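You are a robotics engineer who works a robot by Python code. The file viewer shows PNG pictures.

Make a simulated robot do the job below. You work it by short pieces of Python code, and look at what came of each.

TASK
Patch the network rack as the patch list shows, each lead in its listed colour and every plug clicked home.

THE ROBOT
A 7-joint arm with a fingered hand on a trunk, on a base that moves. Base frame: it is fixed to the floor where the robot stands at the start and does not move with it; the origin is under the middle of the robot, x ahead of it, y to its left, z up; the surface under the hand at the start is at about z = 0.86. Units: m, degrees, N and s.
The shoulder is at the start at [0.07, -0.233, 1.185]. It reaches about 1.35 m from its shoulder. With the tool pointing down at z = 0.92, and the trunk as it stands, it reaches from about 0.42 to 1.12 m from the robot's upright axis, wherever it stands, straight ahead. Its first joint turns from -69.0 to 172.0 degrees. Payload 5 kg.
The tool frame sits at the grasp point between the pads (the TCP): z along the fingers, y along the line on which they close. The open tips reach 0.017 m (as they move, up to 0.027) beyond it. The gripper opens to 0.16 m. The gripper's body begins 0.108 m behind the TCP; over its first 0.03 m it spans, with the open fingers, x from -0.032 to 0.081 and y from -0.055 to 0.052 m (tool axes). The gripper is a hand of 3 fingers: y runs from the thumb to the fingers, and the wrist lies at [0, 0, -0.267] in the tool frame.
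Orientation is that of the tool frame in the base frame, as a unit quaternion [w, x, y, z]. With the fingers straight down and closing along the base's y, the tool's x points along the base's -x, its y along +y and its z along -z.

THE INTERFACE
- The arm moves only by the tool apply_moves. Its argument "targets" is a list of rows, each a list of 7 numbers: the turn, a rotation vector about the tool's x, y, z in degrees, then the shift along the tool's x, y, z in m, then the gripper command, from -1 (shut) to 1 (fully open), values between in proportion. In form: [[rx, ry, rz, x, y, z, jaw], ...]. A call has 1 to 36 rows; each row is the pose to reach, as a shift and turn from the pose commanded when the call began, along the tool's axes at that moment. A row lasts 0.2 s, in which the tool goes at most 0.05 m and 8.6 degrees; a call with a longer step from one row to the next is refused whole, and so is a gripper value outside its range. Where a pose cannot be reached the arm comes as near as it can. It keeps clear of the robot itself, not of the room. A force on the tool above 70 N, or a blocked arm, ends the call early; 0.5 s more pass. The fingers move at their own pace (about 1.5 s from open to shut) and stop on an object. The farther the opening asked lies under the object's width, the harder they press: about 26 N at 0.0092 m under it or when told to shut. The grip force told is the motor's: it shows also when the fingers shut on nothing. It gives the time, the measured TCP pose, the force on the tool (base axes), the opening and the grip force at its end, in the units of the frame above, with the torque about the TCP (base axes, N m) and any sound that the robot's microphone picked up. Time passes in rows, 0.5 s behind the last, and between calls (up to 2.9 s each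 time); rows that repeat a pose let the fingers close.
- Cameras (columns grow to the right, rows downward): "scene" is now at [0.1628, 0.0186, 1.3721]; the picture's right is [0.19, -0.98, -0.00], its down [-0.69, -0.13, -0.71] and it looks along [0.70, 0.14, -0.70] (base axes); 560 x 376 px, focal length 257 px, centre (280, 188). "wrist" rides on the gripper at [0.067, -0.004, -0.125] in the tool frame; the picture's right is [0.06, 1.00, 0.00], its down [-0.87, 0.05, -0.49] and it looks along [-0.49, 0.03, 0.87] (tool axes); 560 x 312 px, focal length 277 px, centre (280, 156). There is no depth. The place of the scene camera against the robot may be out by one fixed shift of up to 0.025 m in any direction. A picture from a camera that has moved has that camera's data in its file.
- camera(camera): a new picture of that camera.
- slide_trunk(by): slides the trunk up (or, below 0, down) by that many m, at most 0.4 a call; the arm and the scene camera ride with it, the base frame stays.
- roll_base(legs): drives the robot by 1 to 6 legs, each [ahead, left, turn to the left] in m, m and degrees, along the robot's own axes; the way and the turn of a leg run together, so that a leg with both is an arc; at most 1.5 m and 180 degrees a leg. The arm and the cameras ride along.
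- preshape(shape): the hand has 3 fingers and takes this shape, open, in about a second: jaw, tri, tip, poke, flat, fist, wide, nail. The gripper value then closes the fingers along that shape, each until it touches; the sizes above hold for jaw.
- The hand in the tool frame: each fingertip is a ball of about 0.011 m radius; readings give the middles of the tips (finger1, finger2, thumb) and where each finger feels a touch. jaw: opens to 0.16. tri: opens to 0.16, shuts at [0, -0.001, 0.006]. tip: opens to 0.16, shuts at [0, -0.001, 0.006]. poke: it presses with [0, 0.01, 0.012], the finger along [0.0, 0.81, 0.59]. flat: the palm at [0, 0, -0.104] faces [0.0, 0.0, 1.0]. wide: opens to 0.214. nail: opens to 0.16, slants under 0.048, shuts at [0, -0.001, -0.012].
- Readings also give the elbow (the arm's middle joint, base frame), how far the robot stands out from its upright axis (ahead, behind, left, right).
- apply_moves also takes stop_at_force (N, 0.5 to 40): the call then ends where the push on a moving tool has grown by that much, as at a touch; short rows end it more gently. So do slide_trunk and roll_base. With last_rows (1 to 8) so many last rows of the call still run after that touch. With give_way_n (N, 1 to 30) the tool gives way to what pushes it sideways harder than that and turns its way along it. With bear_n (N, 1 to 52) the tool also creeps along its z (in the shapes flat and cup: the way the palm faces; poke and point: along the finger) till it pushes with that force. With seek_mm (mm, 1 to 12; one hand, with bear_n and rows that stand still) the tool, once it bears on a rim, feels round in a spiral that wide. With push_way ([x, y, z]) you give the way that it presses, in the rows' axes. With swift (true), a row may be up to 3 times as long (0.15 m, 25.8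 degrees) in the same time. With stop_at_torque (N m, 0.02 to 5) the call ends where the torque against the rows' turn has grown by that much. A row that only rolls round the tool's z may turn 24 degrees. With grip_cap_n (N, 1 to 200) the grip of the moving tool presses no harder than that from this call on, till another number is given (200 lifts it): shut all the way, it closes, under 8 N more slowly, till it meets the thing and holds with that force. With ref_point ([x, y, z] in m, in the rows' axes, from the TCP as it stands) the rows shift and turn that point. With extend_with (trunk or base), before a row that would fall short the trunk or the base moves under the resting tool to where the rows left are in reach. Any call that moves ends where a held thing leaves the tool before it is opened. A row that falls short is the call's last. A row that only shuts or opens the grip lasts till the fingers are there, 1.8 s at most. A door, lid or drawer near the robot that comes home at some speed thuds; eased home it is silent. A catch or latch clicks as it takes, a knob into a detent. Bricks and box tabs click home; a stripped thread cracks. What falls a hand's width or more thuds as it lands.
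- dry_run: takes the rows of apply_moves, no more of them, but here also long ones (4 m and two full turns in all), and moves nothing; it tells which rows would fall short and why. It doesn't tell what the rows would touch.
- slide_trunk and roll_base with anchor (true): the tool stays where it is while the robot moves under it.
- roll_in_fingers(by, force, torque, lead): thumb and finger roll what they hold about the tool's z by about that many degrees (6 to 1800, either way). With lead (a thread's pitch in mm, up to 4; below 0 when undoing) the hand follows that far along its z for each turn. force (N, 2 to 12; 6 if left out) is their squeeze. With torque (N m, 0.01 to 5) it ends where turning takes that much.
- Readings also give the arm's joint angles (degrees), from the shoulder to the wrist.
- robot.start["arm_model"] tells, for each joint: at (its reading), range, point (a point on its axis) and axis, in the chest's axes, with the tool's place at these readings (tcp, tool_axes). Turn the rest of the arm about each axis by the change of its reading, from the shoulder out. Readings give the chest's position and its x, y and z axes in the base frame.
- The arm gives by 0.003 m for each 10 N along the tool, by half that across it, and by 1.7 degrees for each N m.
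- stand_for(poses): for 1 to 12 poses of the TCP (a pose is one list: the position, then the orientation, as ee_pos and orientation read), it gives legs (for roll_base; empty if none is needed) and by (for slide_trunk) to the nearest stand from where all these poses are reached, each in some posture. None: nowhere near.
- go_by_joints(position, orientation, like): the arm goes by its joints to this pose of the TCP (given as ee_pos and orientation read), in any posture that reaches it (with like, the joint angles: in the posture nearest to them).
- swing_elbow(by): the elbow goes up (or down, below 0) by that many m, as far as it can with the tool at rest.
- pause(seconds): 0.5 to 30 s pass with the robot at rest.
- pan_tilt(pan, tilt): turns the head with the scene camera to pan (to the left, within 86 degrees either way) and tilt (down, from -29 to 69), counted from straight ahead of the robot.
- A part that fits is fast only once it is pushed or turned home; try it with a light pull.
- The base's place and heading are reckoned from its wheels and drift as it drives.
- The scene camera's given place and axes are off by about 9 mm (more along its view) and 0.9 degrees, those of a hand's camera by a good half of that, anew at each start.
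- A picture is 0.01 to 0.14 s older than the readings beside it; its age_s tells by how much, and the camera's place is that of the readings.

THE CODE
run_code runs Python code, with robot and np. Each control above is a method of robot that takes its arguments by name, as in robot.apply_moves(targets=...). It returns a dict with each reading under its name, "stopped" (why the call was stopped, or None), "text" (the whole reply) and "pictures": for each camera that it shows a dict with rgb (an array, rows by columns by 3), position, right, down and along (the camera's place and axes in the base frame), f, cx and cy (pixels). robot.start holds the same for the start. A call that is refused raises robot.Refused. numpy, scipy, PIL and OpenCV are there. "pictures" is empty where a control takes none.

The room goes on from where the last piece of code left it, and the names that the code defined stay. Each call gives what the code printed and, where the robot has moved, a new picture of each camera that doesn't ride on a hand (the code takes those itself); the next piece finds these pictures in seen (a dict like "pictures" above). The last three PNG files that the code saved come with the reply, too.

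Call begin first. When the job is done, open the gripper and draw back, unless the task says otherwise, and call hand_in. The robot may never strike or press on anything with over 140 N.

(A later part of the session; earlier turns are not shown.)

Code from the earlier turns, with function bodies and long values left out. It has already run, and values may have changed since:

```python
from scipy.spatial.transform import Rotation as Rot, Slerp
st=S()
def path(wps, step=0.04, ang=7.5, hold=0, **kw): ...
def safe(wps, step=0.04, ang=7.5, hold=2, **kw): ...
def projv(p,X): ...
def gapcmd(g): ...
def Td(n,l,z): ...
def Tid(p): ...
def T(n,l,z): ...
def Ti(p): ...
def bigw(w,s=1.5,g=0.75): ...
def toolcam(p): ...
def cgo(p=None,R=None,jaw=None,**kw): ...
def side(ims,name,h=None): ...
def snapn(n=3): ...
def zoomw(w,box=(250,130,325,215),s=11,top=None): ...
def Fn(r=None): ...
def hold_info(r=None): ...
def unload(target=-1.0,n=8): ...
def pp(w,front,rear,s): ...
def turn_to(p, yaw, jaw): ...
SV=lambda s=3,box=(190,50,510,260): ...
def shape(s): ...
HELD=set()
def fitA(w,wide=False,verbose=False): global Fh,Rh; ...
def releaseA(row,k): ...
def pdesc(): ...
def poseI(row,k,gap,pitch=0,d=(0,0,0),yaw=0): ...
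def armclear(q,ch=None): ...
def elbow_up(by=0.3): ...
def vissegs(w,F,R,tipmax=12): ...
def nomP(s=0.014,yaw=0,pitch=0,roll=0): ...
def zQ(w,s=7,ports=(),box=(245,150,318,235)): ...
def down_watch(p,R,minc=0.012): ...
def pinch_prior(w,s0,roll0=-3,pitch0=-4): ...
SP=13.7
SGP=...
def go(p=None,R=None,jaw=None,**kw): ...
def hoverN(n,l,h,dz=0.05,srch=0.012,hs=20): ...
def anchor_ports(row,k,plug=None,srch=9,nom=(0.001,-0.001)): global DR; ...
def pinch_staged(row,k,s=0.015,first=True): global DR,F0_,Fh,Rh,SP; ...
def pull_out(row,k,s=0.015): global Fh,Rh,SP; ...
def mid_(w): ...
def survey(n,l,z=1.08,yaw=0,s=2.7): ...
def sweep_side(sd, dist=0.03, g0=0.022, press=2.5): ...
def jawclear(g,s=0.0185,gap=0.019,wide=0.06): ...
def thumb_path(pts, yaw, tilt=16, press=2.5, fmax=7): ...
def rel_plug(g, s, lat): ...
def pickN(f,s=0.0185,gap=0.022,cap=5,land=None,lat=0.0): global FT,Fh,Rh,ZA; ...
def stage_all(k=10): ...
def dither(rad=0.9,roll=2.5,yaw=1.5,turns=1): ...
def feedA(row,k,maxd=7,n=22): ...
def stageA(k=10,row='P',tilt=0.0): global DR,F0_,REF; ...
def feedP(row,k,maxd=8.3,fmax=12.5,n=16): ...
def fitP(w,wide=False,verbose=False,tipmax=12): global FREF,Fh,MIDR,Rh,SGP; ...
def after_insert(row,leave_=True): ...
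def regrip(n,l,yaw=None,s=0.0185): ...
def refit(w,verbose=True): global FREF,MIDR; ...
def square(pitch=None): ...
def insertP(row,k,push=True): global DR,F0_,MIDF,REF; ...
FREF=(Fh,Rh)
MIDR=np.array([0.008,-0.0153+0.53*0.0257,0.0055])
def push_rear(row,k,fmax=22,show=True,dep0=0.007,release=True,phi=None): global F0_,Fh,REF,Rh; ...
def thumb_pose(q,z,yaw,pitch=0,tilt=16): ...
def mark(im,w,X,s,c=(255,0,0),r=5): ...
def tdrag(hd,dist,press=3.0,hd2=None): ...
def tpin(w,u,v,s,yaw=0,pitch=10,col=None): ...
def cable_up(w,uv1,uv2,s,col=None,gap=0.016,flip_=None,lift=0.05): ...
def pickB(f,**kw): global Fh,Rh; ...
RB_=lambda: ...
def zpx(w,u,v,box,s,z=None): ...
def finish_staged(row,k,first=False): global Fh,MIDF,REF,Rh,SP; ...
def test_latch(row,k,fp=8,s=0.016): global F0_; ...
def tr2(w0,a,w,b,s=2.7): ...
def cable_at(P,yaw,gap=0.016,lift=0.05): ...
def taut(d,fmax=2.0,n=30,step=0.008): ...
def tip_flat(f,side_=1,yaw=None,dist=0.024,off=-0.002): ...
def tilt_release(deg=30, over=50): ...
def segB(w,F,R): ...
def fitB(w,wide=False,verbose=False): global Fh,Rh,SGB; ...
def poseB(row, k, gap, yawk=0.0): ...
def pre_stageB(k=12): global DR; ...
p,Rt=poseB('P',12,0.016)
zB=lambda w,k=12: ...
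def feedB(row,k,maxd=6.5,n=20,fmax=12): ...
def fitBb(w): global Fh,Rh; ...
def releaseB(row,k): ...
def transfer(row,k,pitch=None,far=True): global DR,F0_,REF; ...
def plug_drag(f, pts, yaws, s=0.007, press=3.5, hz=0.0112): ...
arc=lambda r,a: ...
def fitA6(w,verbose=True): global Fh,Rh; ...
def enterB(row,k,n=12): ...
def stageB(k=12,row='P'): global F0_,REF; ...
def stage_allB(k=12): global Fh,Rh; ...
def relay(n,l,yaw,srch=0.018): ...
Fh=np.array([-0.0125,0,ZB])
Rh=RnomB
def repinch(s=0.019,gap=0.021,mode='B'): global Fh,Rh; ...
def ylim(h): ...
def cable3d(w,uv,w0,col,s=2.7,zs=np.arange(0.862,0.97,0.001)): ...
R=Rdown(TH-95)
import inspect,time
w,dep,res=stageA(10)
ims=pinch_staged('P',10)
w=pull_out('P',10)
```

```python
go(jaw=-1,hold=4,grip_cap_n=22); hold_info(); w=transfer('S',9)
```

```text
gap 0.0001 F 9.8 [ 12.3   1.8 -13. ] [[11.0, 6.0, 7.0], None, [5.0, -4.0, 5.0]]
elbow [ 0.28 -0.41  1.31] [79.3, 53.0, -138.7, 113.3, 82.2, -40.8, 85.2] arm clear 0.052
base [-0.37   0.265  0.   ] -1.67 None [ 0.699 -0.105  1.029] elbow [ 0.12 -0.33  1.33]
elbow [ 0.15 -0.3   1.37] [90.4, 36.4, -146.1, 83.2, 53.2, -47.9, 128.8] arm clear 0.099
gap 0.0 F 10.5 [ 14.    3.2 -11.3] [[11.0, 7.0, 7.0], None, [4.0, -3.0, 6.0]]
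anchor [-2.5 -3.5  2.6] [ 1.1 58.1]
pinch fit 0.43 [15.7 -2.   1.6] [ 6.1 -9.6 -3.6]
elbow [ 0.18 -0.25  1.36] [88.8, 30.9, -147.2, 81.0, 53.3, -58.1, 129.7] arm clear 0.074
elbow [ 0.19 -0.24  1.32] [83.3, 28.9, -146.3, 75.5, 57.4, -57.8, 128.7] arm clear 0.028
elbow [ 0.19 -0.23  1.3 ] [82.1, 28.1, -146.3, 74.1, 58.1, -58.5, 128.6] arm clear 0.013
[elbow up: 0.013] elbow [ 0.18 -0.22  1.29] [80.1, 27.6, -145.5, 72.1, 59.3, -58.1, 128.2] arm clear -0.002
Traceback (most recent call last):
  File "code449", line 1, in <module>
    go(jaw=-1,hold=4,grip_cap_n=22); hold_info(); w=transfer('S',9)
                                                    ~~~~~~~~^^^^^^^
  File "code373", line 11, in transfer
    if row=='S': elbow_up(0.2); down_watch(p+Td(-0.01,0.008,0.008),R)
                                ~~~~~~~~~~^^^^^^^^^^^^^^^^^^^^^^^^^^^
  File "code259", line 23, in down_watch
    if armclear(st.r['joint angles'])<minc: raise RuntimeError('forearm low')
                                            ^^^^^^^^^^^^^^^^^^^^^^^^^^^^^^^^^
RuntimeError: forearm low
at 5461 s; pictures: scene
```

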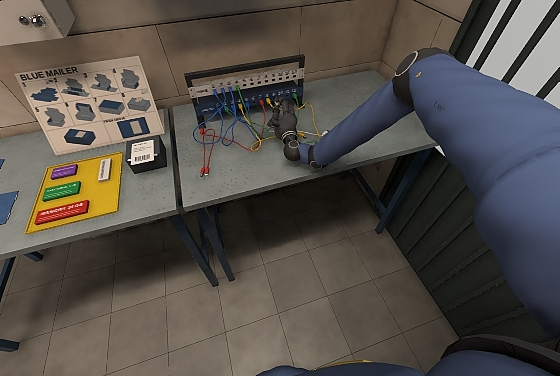

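```python
print(Fn().round(1),Ti(st.p),Tid(st.R.apply([0,0,1])).round(3)); go(st.p+[0,0,0.025],hold=2,step=0.01); print(Fn().round(1),armclear(st.r['joint angles']))
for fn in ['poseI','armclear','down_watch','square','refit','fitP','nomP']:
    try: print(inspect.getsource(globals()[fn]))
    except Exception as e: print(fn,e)
w=snapn(2); fitP(w,False,True); side([zQ(w,7),bigw(w,1.6)],'a.png')
```

```text
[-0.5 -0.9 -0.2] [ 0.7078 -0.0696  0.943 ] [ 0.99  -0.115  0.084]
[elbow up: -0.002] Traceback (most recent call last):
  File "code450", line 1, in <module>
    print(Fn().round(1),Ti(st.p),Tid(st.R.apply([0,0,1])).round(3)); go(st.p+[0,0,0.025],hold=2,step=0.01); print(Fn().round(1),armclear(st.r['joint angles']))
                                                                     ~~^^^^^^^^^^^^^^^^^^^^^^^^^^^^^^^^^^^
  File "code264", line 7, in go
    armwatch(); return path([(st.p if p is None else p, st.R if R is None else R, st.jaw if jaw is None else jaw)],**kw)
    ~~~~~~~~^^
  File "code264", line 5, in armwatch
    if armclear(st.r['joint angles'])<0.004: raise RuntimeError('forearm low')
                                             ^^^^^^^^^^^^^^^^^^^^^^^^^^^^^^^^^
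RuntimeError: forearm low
at 5462 s; pictures: scene
```

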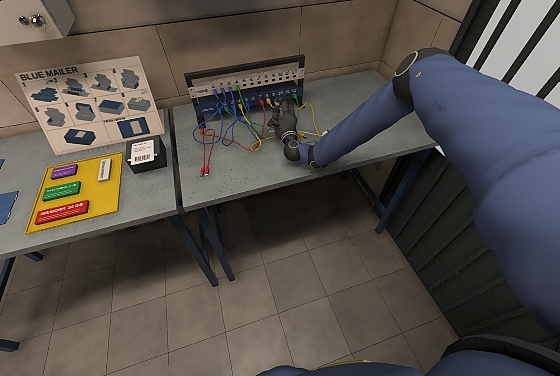

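```python
path([(st.p+[0,0,0.03],st.R,-1)],step=0.01,hold=2); print(Fn().round(1),armclear(st.r['joint angles']))
w=snapn(2); fitP(w,False,True); side([zQ(w,7),bigw(w,1.6)],'a.png')
```

```text
[0.  0.1 0.8] 0.02068065702183336
pinch fit 0.48 [16.6 -2.2  1.9] [  4.6 -11.6  -5. ]
at 5463 s; pictures: scene, a.png
```

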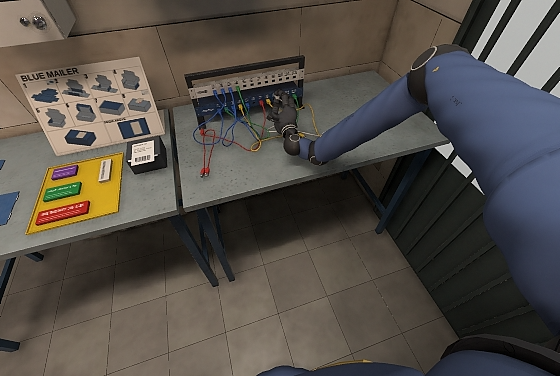

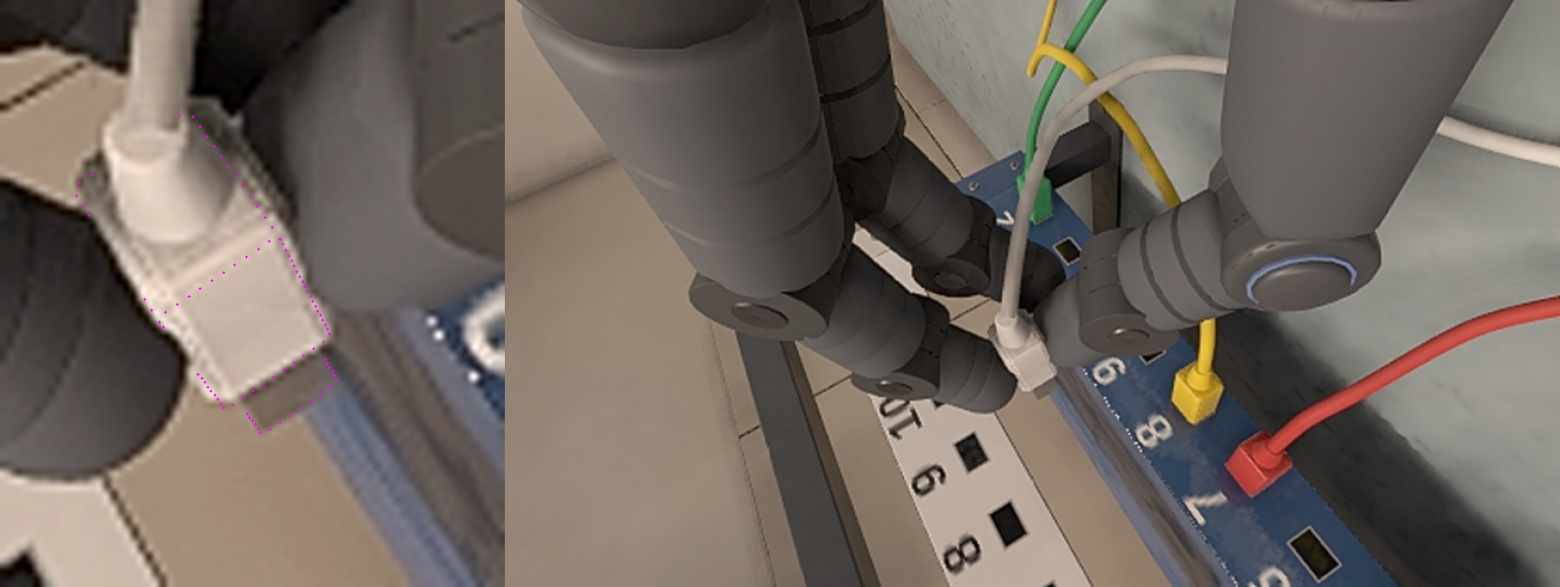

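```python
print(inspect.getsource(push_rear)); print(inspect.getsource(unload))
p,R=poseI('P',10,0.04,-4); cgo(p+Td(-0.01,0,0),R,step=0.015,hold=1,stop_at_force=4); go(p,R,hold=3); hold_info(); w=anchor_ports('P',10,(Fh,Rh)); fitP(w,False,True)
ok=insertP('P',10,push=False)
```

```text
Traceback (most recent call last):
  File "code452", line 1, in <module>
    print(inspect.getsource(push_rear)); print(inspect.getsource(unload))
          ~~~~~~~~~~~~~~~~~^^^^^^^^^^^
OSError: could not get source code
at 5463 s; pictures: none, as the robot has not moved
```

```python
p,R=poseI('P',10,0.04,-4); cgo(p+Td(-0.01,0,0),R,step=0.015,hold=1,stop_at_force=4); go(p,R,hold=3); hold_info(); w=anchor_ports('P',10,(Fh,Rh)); fitP(w,False,True)
ok=insertP('P',10,push=False)
```

```text
(row, k, fmax=24, show=True, dep0=0.007, release=True, phi=None, fend=20)
gap 0.0 F 10.3 [14.6  3.  -9.6] [[11.0, 8.0, 7.0], None, [3.0, -3.0, 6.0]]
anchor [ 1.7 -1.3  2.4] [ 1.2 58.7]
pinch fit 0.49 [15.9 -1.5  1.7] [  9.5 -11.   -2.1]
pinch fit 0.56 [15.7 -1.3  1.8] [  9.5 -11.6  -2.3]
squared from [ 4.8 -3.7  1.6]
[elbow up: 0.024] approach 42.7(13.5,1.7) 13.1(3.8,2.1) 10.0(1.8,1.1) [-0.  -1.1  1.1]
pinch fit 0.62 [16.  -1.7  2.1] [  7.6 -10.9  -2.7]
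approach 8.2(0.7,-0.4) 3.5(-0.0,0.4) [-2.  -0.5  1. ]
[elbow up: 0.037] enter -2.4(-0.2,1.0)F[0.4, -0.1, -0.2] -2.0(0.8,-0.5)F[0.0, 0.5, 0.0] -0.3(0.1,-0.3)F[0.5, 0.0, -0.3] 0.8(-0.3,-0.7)F[-0.1, -0.1, -0.1] 2.1(-0.4,-0.0)F[-0.3, -0.1, -0.1] 2.7(0.5,-0.3)F[-0.1, 0.6, 0.2] 4.2(0.0,0.1)F[-0.8, 0.6, 1.0]
1.6(0.2,0.7)F[-2.5, 0.5, 0.4] 2.4(1.1,0.8)F[-2.7, 0.2, -0.2] 3.3(1.2,0.3)F[-3.6, 0.7, -0.4] 4.9(1.1,0.4)F[-2.9, 0.4, 0.6] 6.0(1.0,0.0)F[-4.4, 0.7, -0.8] 6.6(1.0,0.3)F[-6.3, 0.5, -0.3] 8.4(0.2,0.5)F[-7.8, 0.4, -0.1] deep
gap 0.0 F 22.2 [14.4 -0.2 -9.1] [[12.0, 8.0, 7.0], None, [1.0, -3.0, 6.0]]
at 5488 s; pictures: scene, a.png
```

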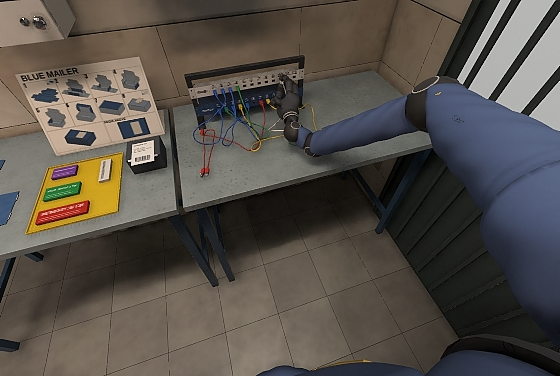

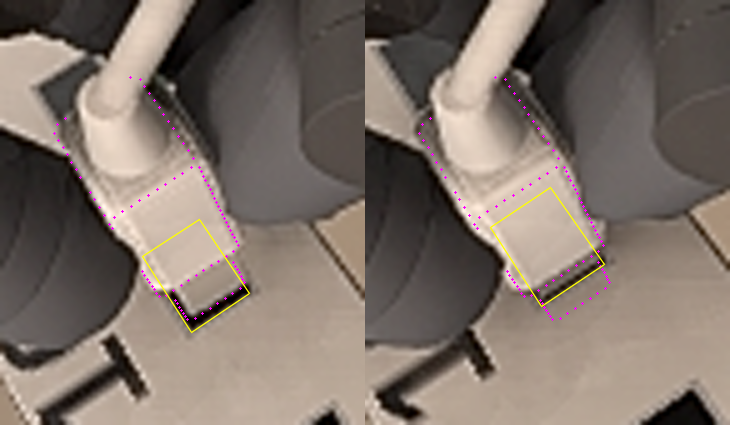

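```python
unload(); go(jaw=gapcmd(0.024),hold=4); go(st.p+Td(-0.006,0.018,0),step=0.008,hold=1); go(jaw=gapcmd(0.045),hold=2); HELD.add(('P',10))
ims=pinch_staged('P',10,first=False); w=pull_out('P',10); side(ims+[zQ(w,6)],'a.png')
```

```text
[elbow up: 0.038] rack [-0.2 -0.6  2. ] [ 1.2 53.4] plug 10.8 [ 2.1  0.2  0.1 -6.5  1.9  0. ]
rack [ 1.1 -0.3  2.7] [ 1.3 33.6] plug 12.8 [ 0.3  0.2  0.2 -5.6  2.8  0.1]
corr [2.7 1.2 0.8] depth 7.9
rack [2.1 0.4 2.3] [ 1.2 34.4] plug 13.5 [-0.3  0.2  0.3 -5.3  2.9 -0.4]
corr [-0.2  0.4  0.7] depth 7.6
gap 0.0038 F 9.9 [ 12.9   4.3 -13.4] [[12.0, 6.0, 6.0], None, [4.0, -4.0, 5.0]]
[np.float64(3.6), np.float64(5.8), np.float64(0.2), np.float64(0.0), np.float64(0.1)] gap 0.0 F 21.9 [ 14.    0.8 -11.3] [[11.0, 7.0, 6.0], None, [3.0, -4.0, 5.0]]
pinch fit 0.40 [14.6 -2.5  1.9] [-6.8  1.7 -2. ]
at 5513 s; pictures: scene, a.png
```

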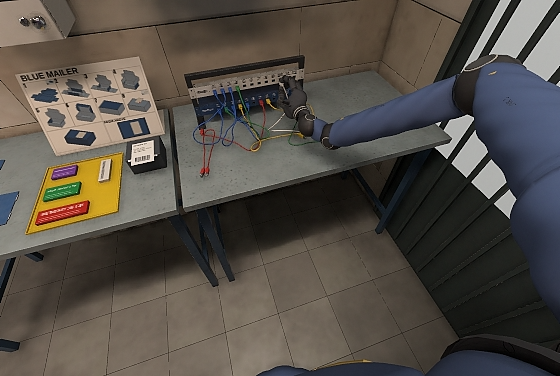

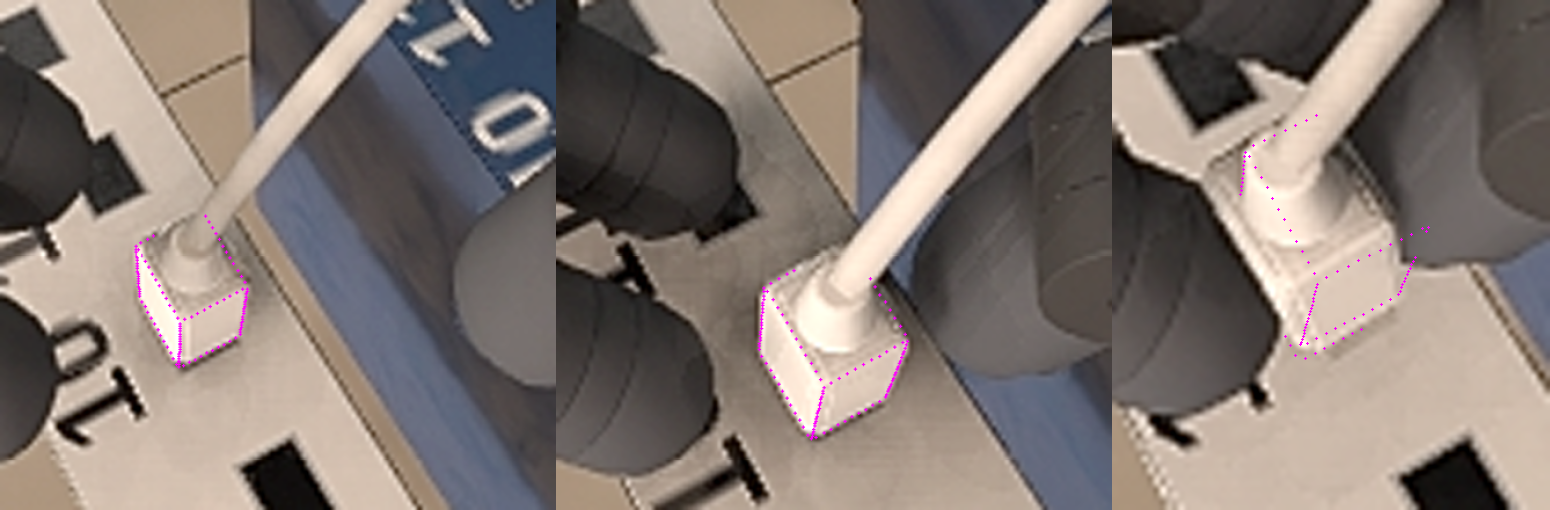

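```python
elbow_up(0.2); go(st.p+Td(-0.02,0.02,-0.045),step=0.012,hold=3,stop_at_force=4); hold_info(); w=snapn(3)
Fh,Rh=nomP(0.0146,-3,-6,-3); fitP(w,True,True); side([zQ(w,7),zoomw(w,(270,150,370,235),7,170)],'a.png'); print(armclear(st.r['joint angles']))
```

```text
elbow [ 0.17 -0.27  1.37] [88.0, 33.5, -146.1, 77.2, 50.0, -47.3, 133.9] arm clear 0.092
gap 0.0 F 21.8 [ 14.    0.8 -11.3] [[10.0, 8.0, 6.0], None, [2.0, -4.0, 5.0]]
pinch fit 0.51 [15.  -1.8  2.1] [-10.9  -0.4  -2. ]
0.034234593577607886
at 5517 s; pictures: scene, a.png
```

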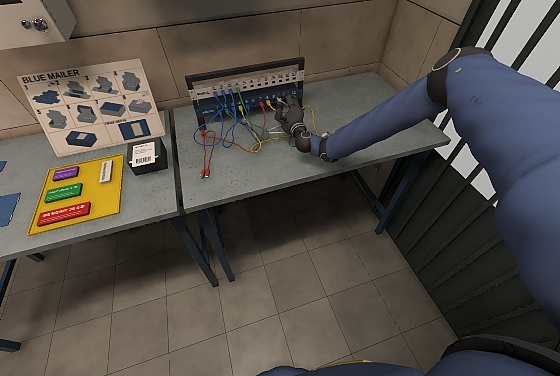

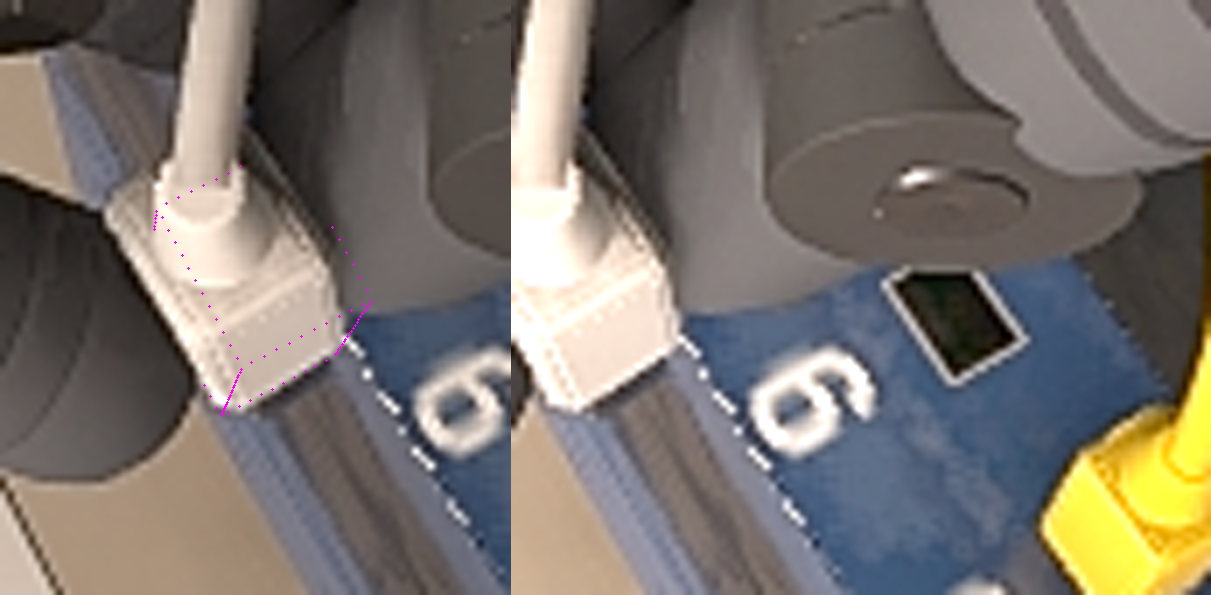

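```python
from scipy.optimize import least_squares
def fit_corners(w,C,s=7,box=(245,150)):
    # C: {(front?0/1, left ±1, top ±1): pixel in the zoom}
    global Fh,Rh,FREF,MIDR,SGP
    q=toolcam(w); X=np.array([[0 if k[0] else -0.0228,0.0067*k[1],0.00555*k[2]] for k in C]); U=(np.array(list(C.values()),float)+0.5)/s-0.5+box; pr=pinch_prior(w,SP); F0,R0=nomP(SP/1000,0,-4,-3)
    pose=lambda v:(F0+v[:3]/1000,R0*Rot.from_euler('ZYX',v[3:],degrees=True))
    def res(v):
        F,R=pose(v); return np.r_[(projv(q,F+R.apply(X))-U).ravel(),np.sqrt(pr(F,R)/0.012)*0.5]
    r=least_squares(res,np.zeros(6)); Fh,Rh=pose(r.x); FREF=(Fh,Rh); MIDR=mid_(w); SGP=vissegs(w,Fh,Rh,12); print('corner fit',np.abs(r.fun[:-1]).mean().round(2),r.fun[-1].round(2),*pdesc())
fit_corners(w,{(0,1,1):(197,335),(0,1,-1):(325,262),(1,1,1):(225,412),(1,1,-1):(345,338),(0,-1,1):(102,208)})
a=zQ(w,7); fitP(w,False,True); side([a,zQ(w,7)],'a.png')
```

```text
corner fit 2.05 28.19 [-13.3 -31.7 -15.4] [-51.9 -18.6 151.1]
pinch fit -14.54 [-19.8 -14.9 -16.5] [-160.7  -89.7    0.5]
at 5517 s; pictures: a.png
```

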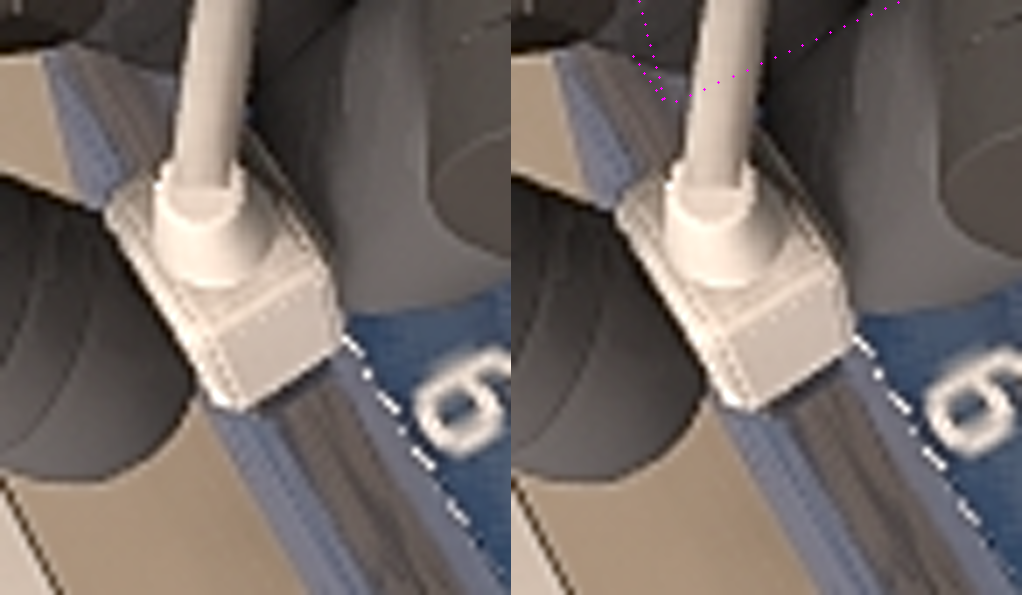

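```python
q=toolcam(w); F0,R0=nomP(SP/1000,0,-4,-3); print(SP,F0)
import itertools
for k in itertools.product((0,1),(1,-1),(1,-1)):
    X=np.array([[0 if k[0] else -0.0228,0.0067*k[1],0.00555*k[2]]]); print(k,((projv(q,F0+R0.apply(X))-(245,150)+0.5)*7).round())
```

```text
15.0 [ 0.0074 -0.0019  0.0205]
(0, 1, 1) [[ 243. -238.]]
(0, 1, -1) [[ 108. -161.]]
(0, -1, 1) [[335. -88.]]
(0, -1, -1) [[204. -16.]]
(1, 1, 1) [[ 227. -333.]]
(1, 1, -1) [[ 109. -265.]]
(1, -1, 1) [[ 307. -199.]]
(1, -1, -1) [[ 192. -134.]]
at 5517 s; pictures: none, as the robot has not moved
```

```python
def fit_corners(w,C,s=7,box=(245,150)):
    global Fh,Rh,FREF,MIDR,SGP
    q=toolcam(w); X=np.array([[0 if k[0] else -0.0228,0.0067*k[1],0.00555*k[2]] for k in C]); U=np.array([560,312])-(np.array(list(C.values()),float)/s+box); pr=pinch_prior(w,SP); F0,R0=nomP(SP/1000,0,-4,-3)
    pose=lambda v:(F0+v[:3]/1000,R0*Rot.from_euler('ZYX',v[3:],degrees=True))
    def res(v):
        F,R=pose(v); return np.r_[(projv(q,F+R.apply(X))-U).ravel(),np.sqrt(pr(F,R)/0.012)*0.5]
    r=least_squares(res,np.zeros(6)); Fh,Rh=pose(r.x); FREF=(Fh,Rh); MIDR=mid_(w); SGP=vissegs(w,Fh,Rh,12); print('corner fit',np.abs(r.fun[:-1]).mean().round(2),r.fun[-1].round(2),*pdesc())
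fit_corners(w,{(0,1,1):(197,335),(0,1,-1):(325,262),(1,1,1):(225,412),(1,1,-1):(345,338),(0,-1,1):(102,208)})
a=zQ(w,7); fitP(w,False,True); side([a,zQ(w,7)],'a.png')
```

```text
corner fit 0.56 1.02 [15.7 -2.6  1.6] [-3.6 -7.8 -6.2]
pinch fit 0.59 [15.3 -2.6  2.2] [-7.  -8.  -4.5]
at 5517 s; pictures: a.png
```

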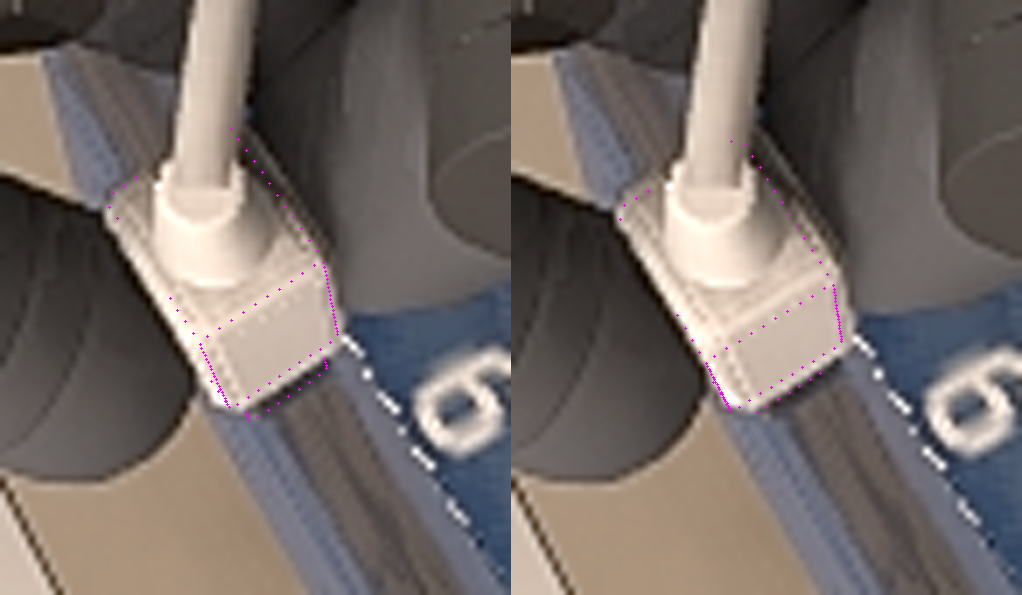

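```python
fit_corners(w,{(0,1,1):(197,335),(0,1,-1):(325,262),(1,1,1):(225,412),(1,1,-1):(345,338),(0,-1,1):(102,208)})
_fitP=fitP; MANUAL=True
def fitP(w,wide=False,verbose=False,tipmax=12):
    global Fh,Rh,SGP
    if not MANUAL: return _fitP(w,wide,verbose,tipmax)
    Fh,Rh=FREF[0]+(mid_(w)-MIDR)*[0,0.8,0],FREF[1]; SGP=vissegs(w,Fh,Rh,tipmax); return 1.0
go(st.p+[0,0,0.03],step=0.012,hold=0); p,R=poseI('P',9,0.04,-8); go(p,R,step=0.015,hold=3,stop_at_force=4); w=anchor_ports('P',9,(Fh,Rh)); fitP(w); a=zQ(w,6)
p,R=poseI('S',9,0.03,-8); print(Tid(R.apply([0,0,1])).round(3)); elbow_up(0.2); down_watch(p+Td(-0.01,0.008,0.008),R); w=snapn(2); hold_info(); fitP(w); side([a,zQ(w,6),bigw(w,1.2)],'a.png')
```

```text
corner fit 0.56 1.02 [15.7 -2.6  1.6] [-3.6 -7.8 -6.2]
anchor [ 0.9 -1.2  1.5] [ 1.3 62.5]
[0.999 0.048 0.002]
elbow [ 0.16 -0.28  1.38] [90.0, 34.4, -147.4, 81.8, 50.4, -46.1, 135.5] arm clear 0.095
elbow [ 0.17 -0.26  1.32] [84.2, 32.3, -146.1, 76.5, 52.6, -45.7, 135.2] arm clear 0.031
elbow [ 0.17 -0.26  1.31] [82.4, 31.8, -145.4, 74.7, 53.0, -45.2, 135.3] arm clear 0.019
arm clear 0.019 [82.4, 31.8, -145.4, 74.7, 53.0, -45.3, 135.2]
gap 0.0 F 22.0 [14.   0.8 -9.7] [[10.0, 8.0, 6.0], None, [2.0, -4.0, 6.0]]
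at 5530 s; pictures: scene, a.png
```

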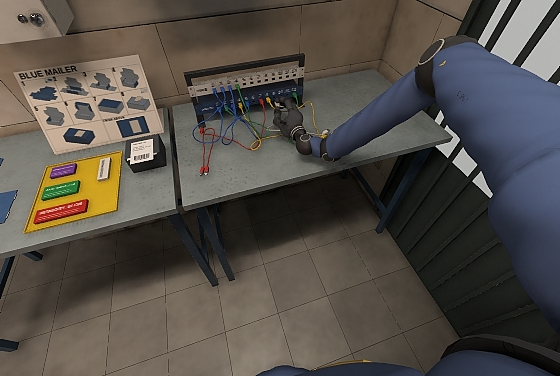

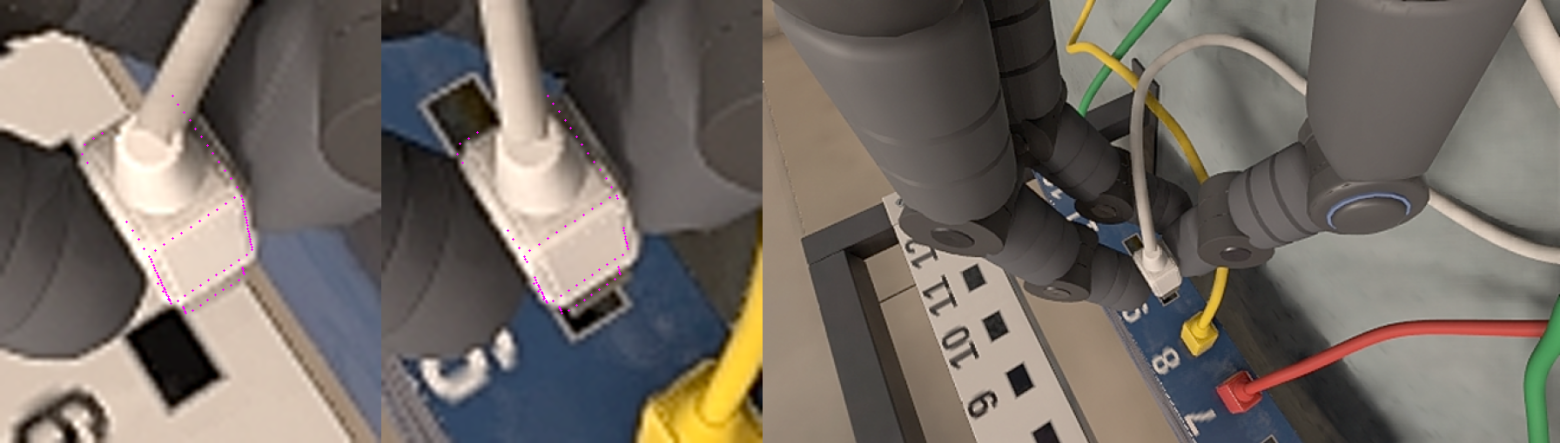

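```python
w=snapn(4); im=zoomw(w,(245,150,318,235),10,250); side([im],'a.png')
```

```text
at 5530 s; pictures: a.png
```

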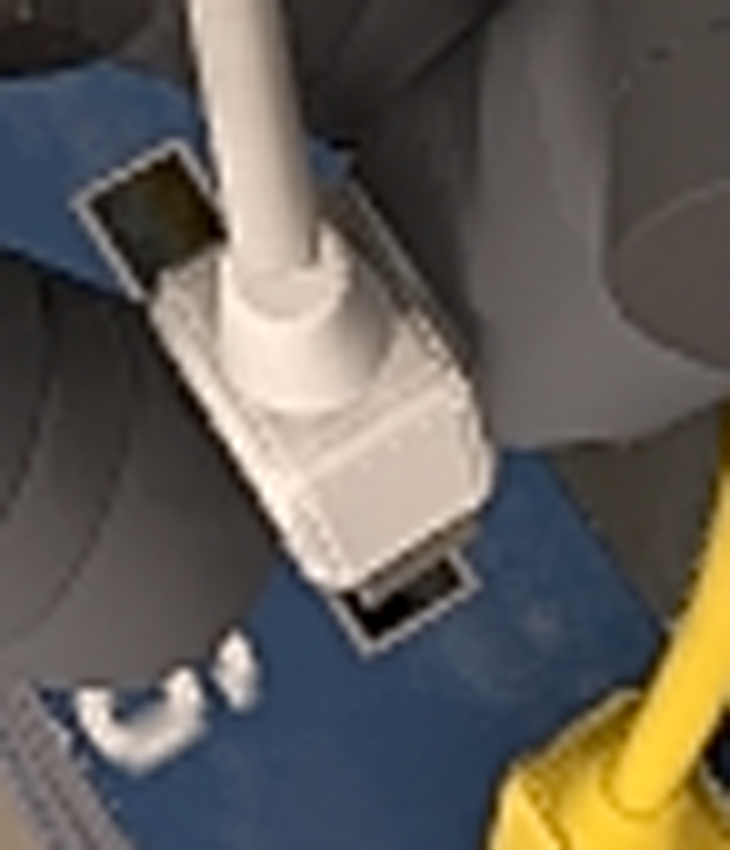

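```python
fit_corners(w,{(0,1,1):(280,485),(0,1,-1):(466,374),(1,1,1):(325,598),(1,1,-1):(498,493),(0,-1,1):(146,305),(0,-1,-1):(340,186)},s=10); side([zQ(w,10)],'a.png')
```

```text
corner fit 0.73 1.01 [16.1 -2.   1.5] [-2.9 -7.9 -5.3]
at 5530 s; pictures: a.png
```

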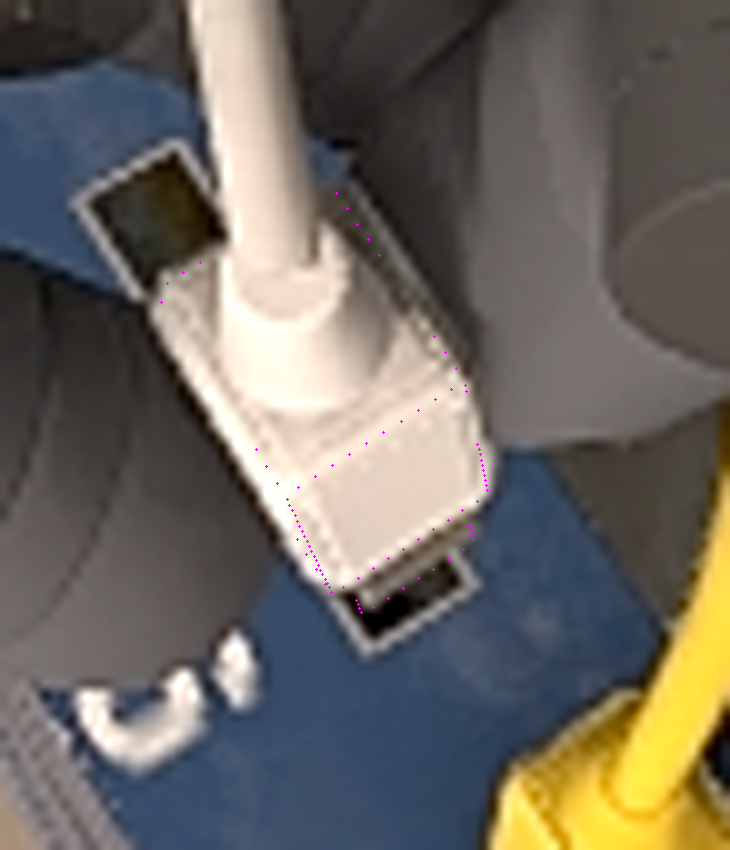

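```python
ok=insertP('S',9); print(ok)
```

```text
[elbow up: 0.020] approach 41.5(2.0,1.5) 11.6(0.0,0.8) 9.4(-0.6,1.3) [ 0.8 -8.1  0.9]
approach 9.1(-0.1,0.3) 4.1(-0.0,-1.0) 2.1(-0.1,-0.2) [ 0.8 -8.2  0.9]
[elbow up: 0.020] [elbow up: 0.021] enter -0.5(0.4,0.1)F[0.2, 0.1, 0.3] 1.1(0.3,0.2)F[-0.4, 0.1, 0.6] 1.0(0.2,0.2)F[-0.2, -0.4, -0.3] 1.6(0.8,-1.0)F[-0.5, 0.7, -0.5] 2.8(0.6,-0.8)F[-0.2, -0.2, -0.2] 3.8(0.1,-0.9)F[0.2, -0.3, -0.5] 3.6(0.0,-0.2)F[0.1, 0.4, 0.3] 5.1(-0.1,-0.2)F[-0.1, 0.7, 0.2] 6.4(-0.2,-0.3)F[-2.1, 1.1, 2.9]
[elbow up: 0.018] [elbow up: 0.020] [elbow up: 0.018] [elbow up: 0.018] 1.6(1.4,-2.7)F[-3.4, -0.2, 2.5] 3.4(0.8,-2.9)F[-5.1, -0.8, 1.7] 4.1(0.7,-3.1)F[-5.6, -0.9, 1.4] d 4.7(0.9,-1.8)F[-4.0, -0.5, 3.0] 5.4(0.4,-1.4)F[-7.1, -2.0, 2.8] 5.0(1.2,-1.9)F[-10.1, -1.1, 3.8] 5.3(1.2,-1.7)F[-11.9, -1.4, 3.9] 5.5(1.1,-1.3)F[-13.1, -1.6, 4.6] force
gap 0.0001 F 22.2 [14.9  0.8 -8.5] [[11.0, 9.0, 7.0], None, [2.0, -2.0, 2.0]]
[elbow up: 0.016] rack [ 4.1 -1.9  0.4] [0.4 2.5] plug 13.5 [ 1.6  0.4  0.6 -2.6  3.4  1.9]
gap 0.0003 F 12.2 [14.9  3.6 -9.7] [[11.0, 9.0, 8.0], None, [1.0, -3.0, 8.0]]
31.6(3.4,-0.6)[-2, 0, 0] 31.0(2.7,-1.3)[-5, -1, -1] 31.3(1.8,-0.3)[-5, -2, 0] 30.8(1.9,-0.4)[-7, -2, -1] 30.8(0.4,0.1)[-6, -3, -1] 29.8(-0.2,-0.3)[-8, -2, -1] 29.8(0.0,0.4)[-12, -2, 0] 26.8(0.5,0.4)[-11, -2, -1] 26.6(0.2,0.1)[-11, -3, -1]['heard: snap'] 26.4(0.7,0.1)[-14, -2, -1] 25.6(1.4,0.2)[-16, -3, -1] 25.4(1.6,0.2)[-18, -3, 0] 25.1(1.6,0.1)[-21, -3, -1] snapped True
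gap 0.0007 F 17.8 [16.7  0.5 -7.5] [[11.0, 10.0, 6.0], None, [2.0, -2.0, 5.0]]
True
at 5586 s; pictures: scene, b.png, a.png
```

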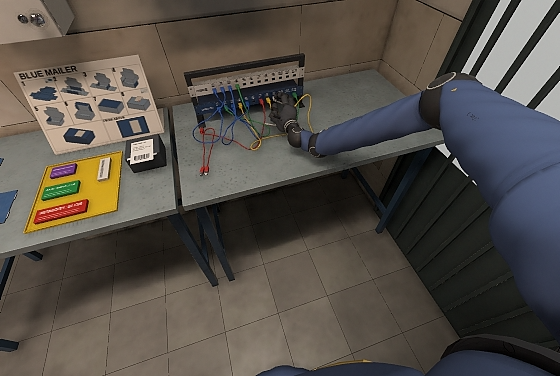

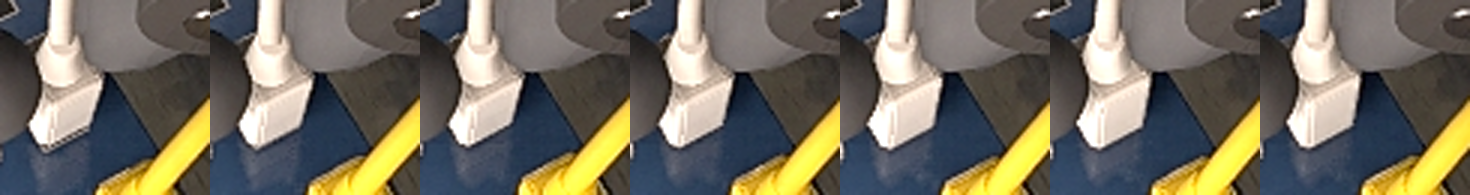

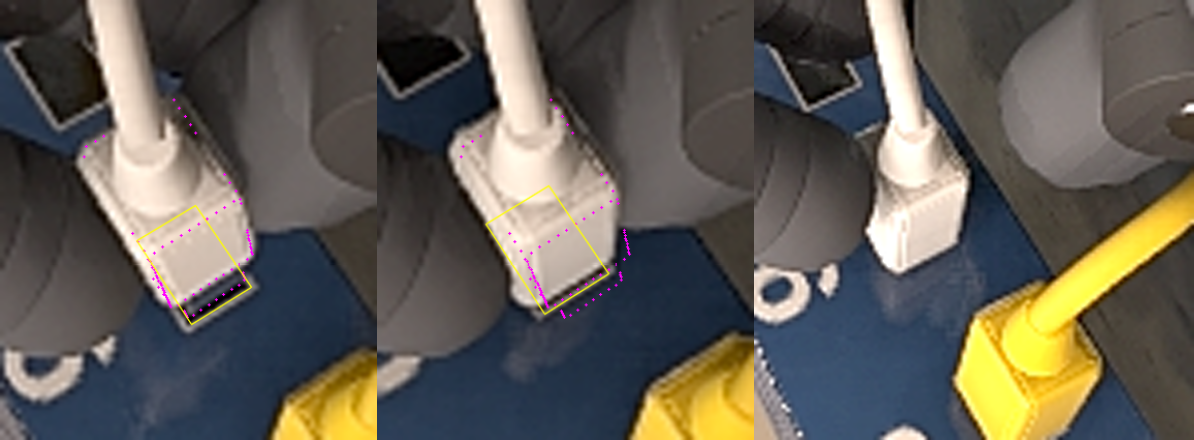

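```python
MANUAL=False; after_insert('S'); COL='red'; w=survey(0.54,0.20,1.05,0)
```

```text
base [-0.114  0.269  0.   ] -2.17 None [ 0.523 -0.052  1.142] elbow [ 0.27 -0.38  1.63]
elbow [ 0.44 -0.17  1.59]
at 5612 s; pictures: scene, a.png
```

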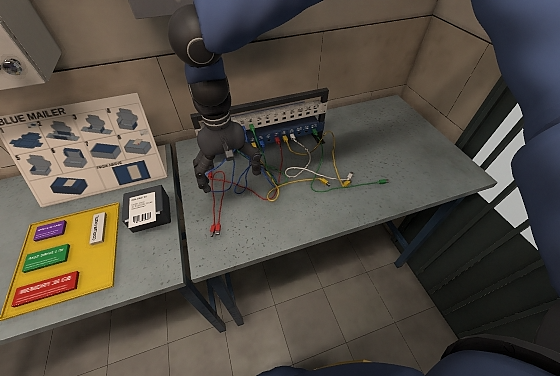

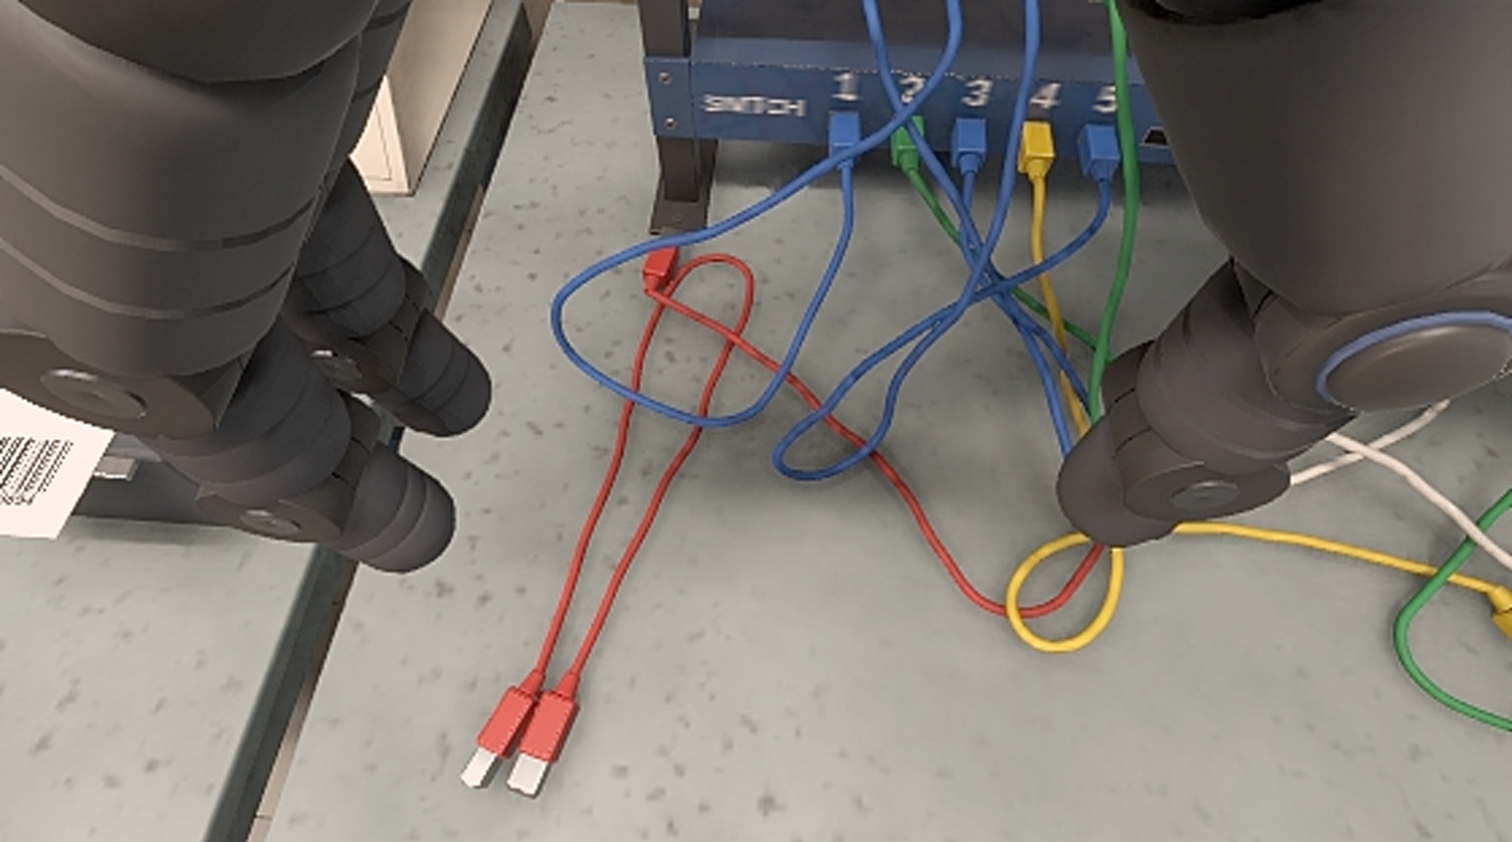

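```python
w=tpin(w,590,645,2.7,yaw=0,pitch=10); w=tdrag(-100,0.06); shape('nail'); w=survey(0.50,0.22,1.0,0)
```

```text
corr [-0.   2.5  0. ] 0.92
thumb z over table 17.8 [-2.4 -0.6  5.9]
None [0.7 1.9 3.6] [0.5311 0.2604 0.8936]
elbow [ 0.47 -0.16  1.55]
at 5629 s; pictures: scene, a.png
```

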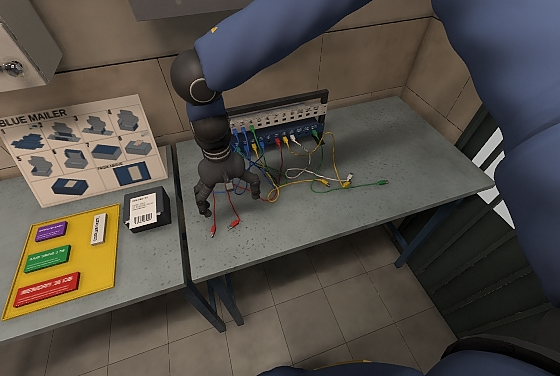

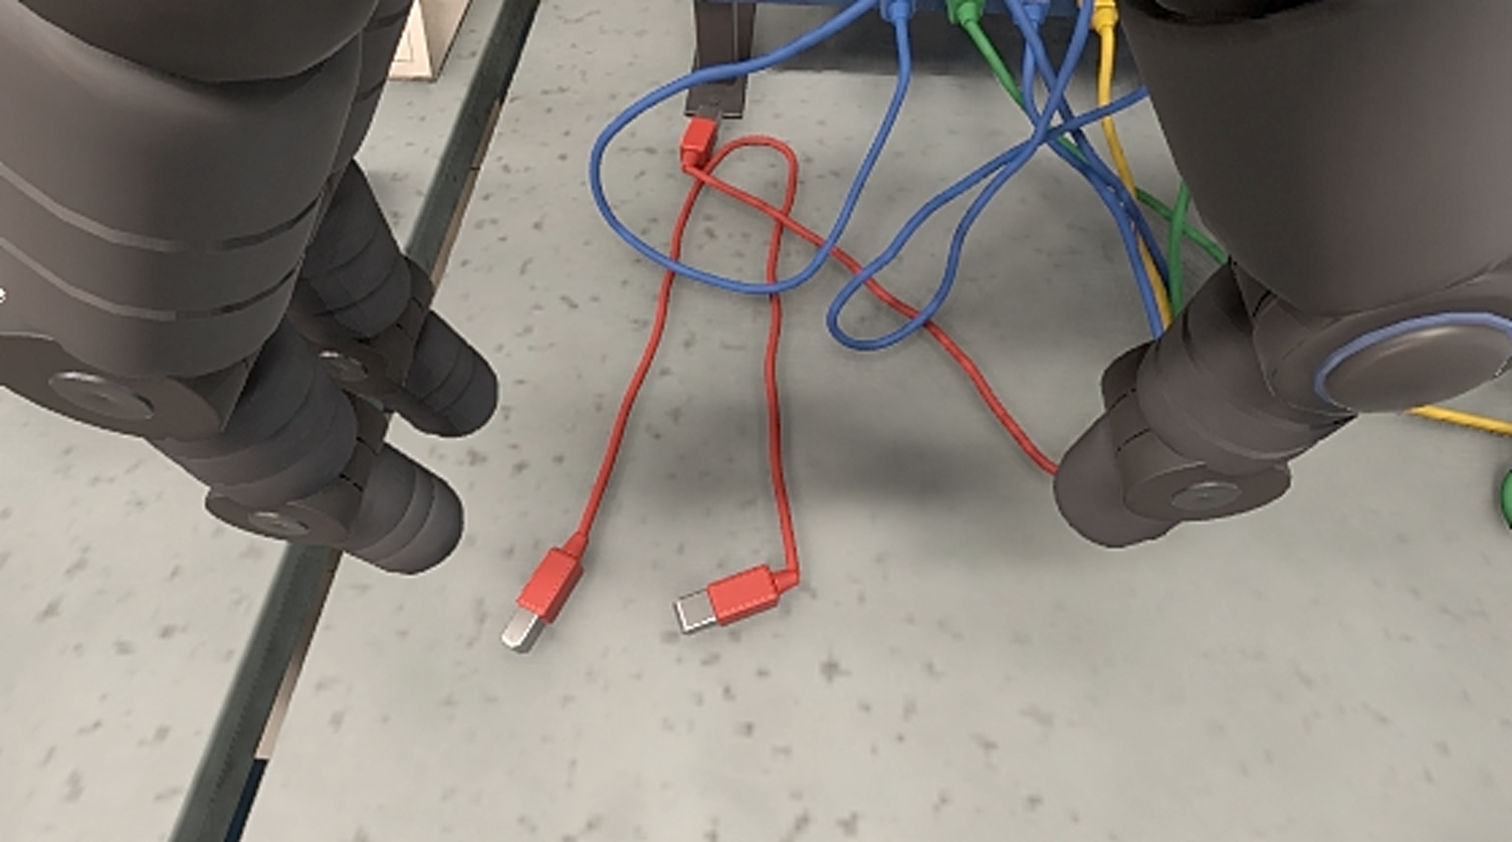

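```python
g=pp(w,(712,602),(770,583),2.7); print(g)
w,f=hoverN(*g); print(f)
if f[4]==0: w=pickN((*f[:4],0),s=0.0185)
```

```text
(np.float64(0.5064), np.float64(0.2403), np.float64(111.5))
flat (0.5065, 0.2377, 113.7, 956.3, 0) side (0.5066, 0.2366, 115.3, 871.8, 90)
(0.5065, 0.2377, 113.7, 956.3, 0)
corr [-1.2 -0.9  0. ] (0.5049, 0.2369, 113.6, 1113.4, 0)
down z 0.8587 [ 0.6 -1.   3.1] gap 0.0222 F 0.1 [ 21.   21.  -22.4] [[15.0, 19.0, -2.0], [-14.0, 20.0, -2.0], [0.0, -23.0, -2.0]]
gap 0.0095 F 4.7 [ 12.5  15.4 -17.7] [[14.0, 5.0, -8.0], [-16.0, 9.0, -8.0], [-1.0, -8.0, -11.0]]
gap 0.0091 F 4.9 [ 12.7  13.5 -17.7] [[14.0, 4.0, -8.0], [-14.0, 7.0, -14.0], [-0.0, -7.0, -13.0]]
top fit 11.89 [-17.7  -1.1  -6.8] [-6.3  0.4 -0.7]
at 5647 s; pictures: scene, a.png
```

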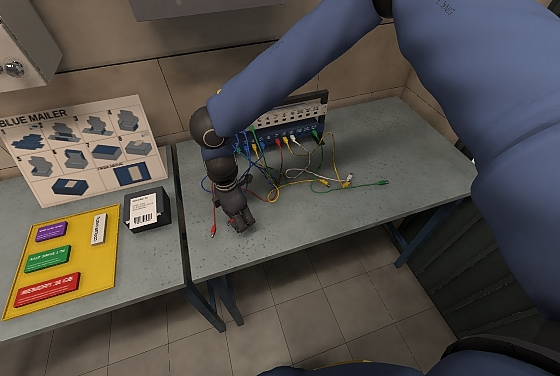

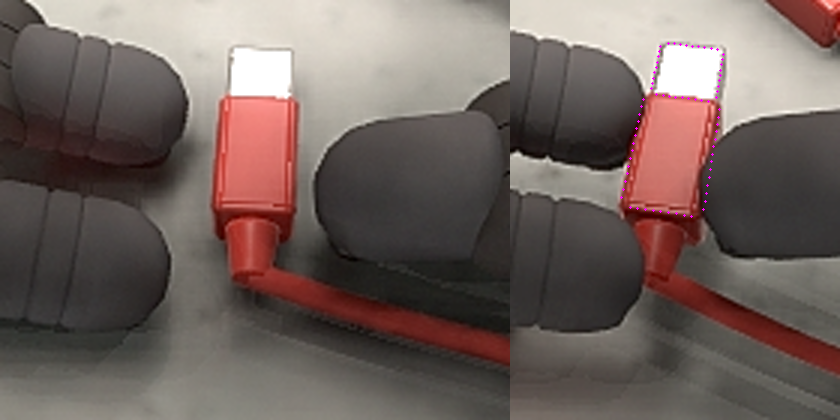

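```python
go(jaw=-1,hold=2,grip_cap_n=10); F0_=Fn()
wp=turn_to(T(0.44,0.10,0.92),60,-1); safe(wp,step=0.02,stop_at_force=4); print((Fn()-F0_).round(1)); wp=turn_to(T(0.45,-0.12,0.97),0,-1); safe(wp,step=0.02,stop_at_force=4,hold=2); print((Fn()-F0_).round(1)); hold_info()
w=snapn(2); fitA(w,True,True); side([SV(3.0),bigw(w,1.3)],'a.png')
```

```text
[ 0.5 -0.9  0.1]
[ 0.4 -0.1 -0.3]
gap 0.0059 F 10.0 [ 10.4  13.8 -15.7] [[13.0, 4.0, -5.0], [-14.0, 6.0, -12.0], [-3.0, -6.0, -9.0]]
top fit 10.64 [-18.3  -1.   -6.6] [-5.8  0.2 -0.4]
at 5665 s; pictures: scene, a.png
```

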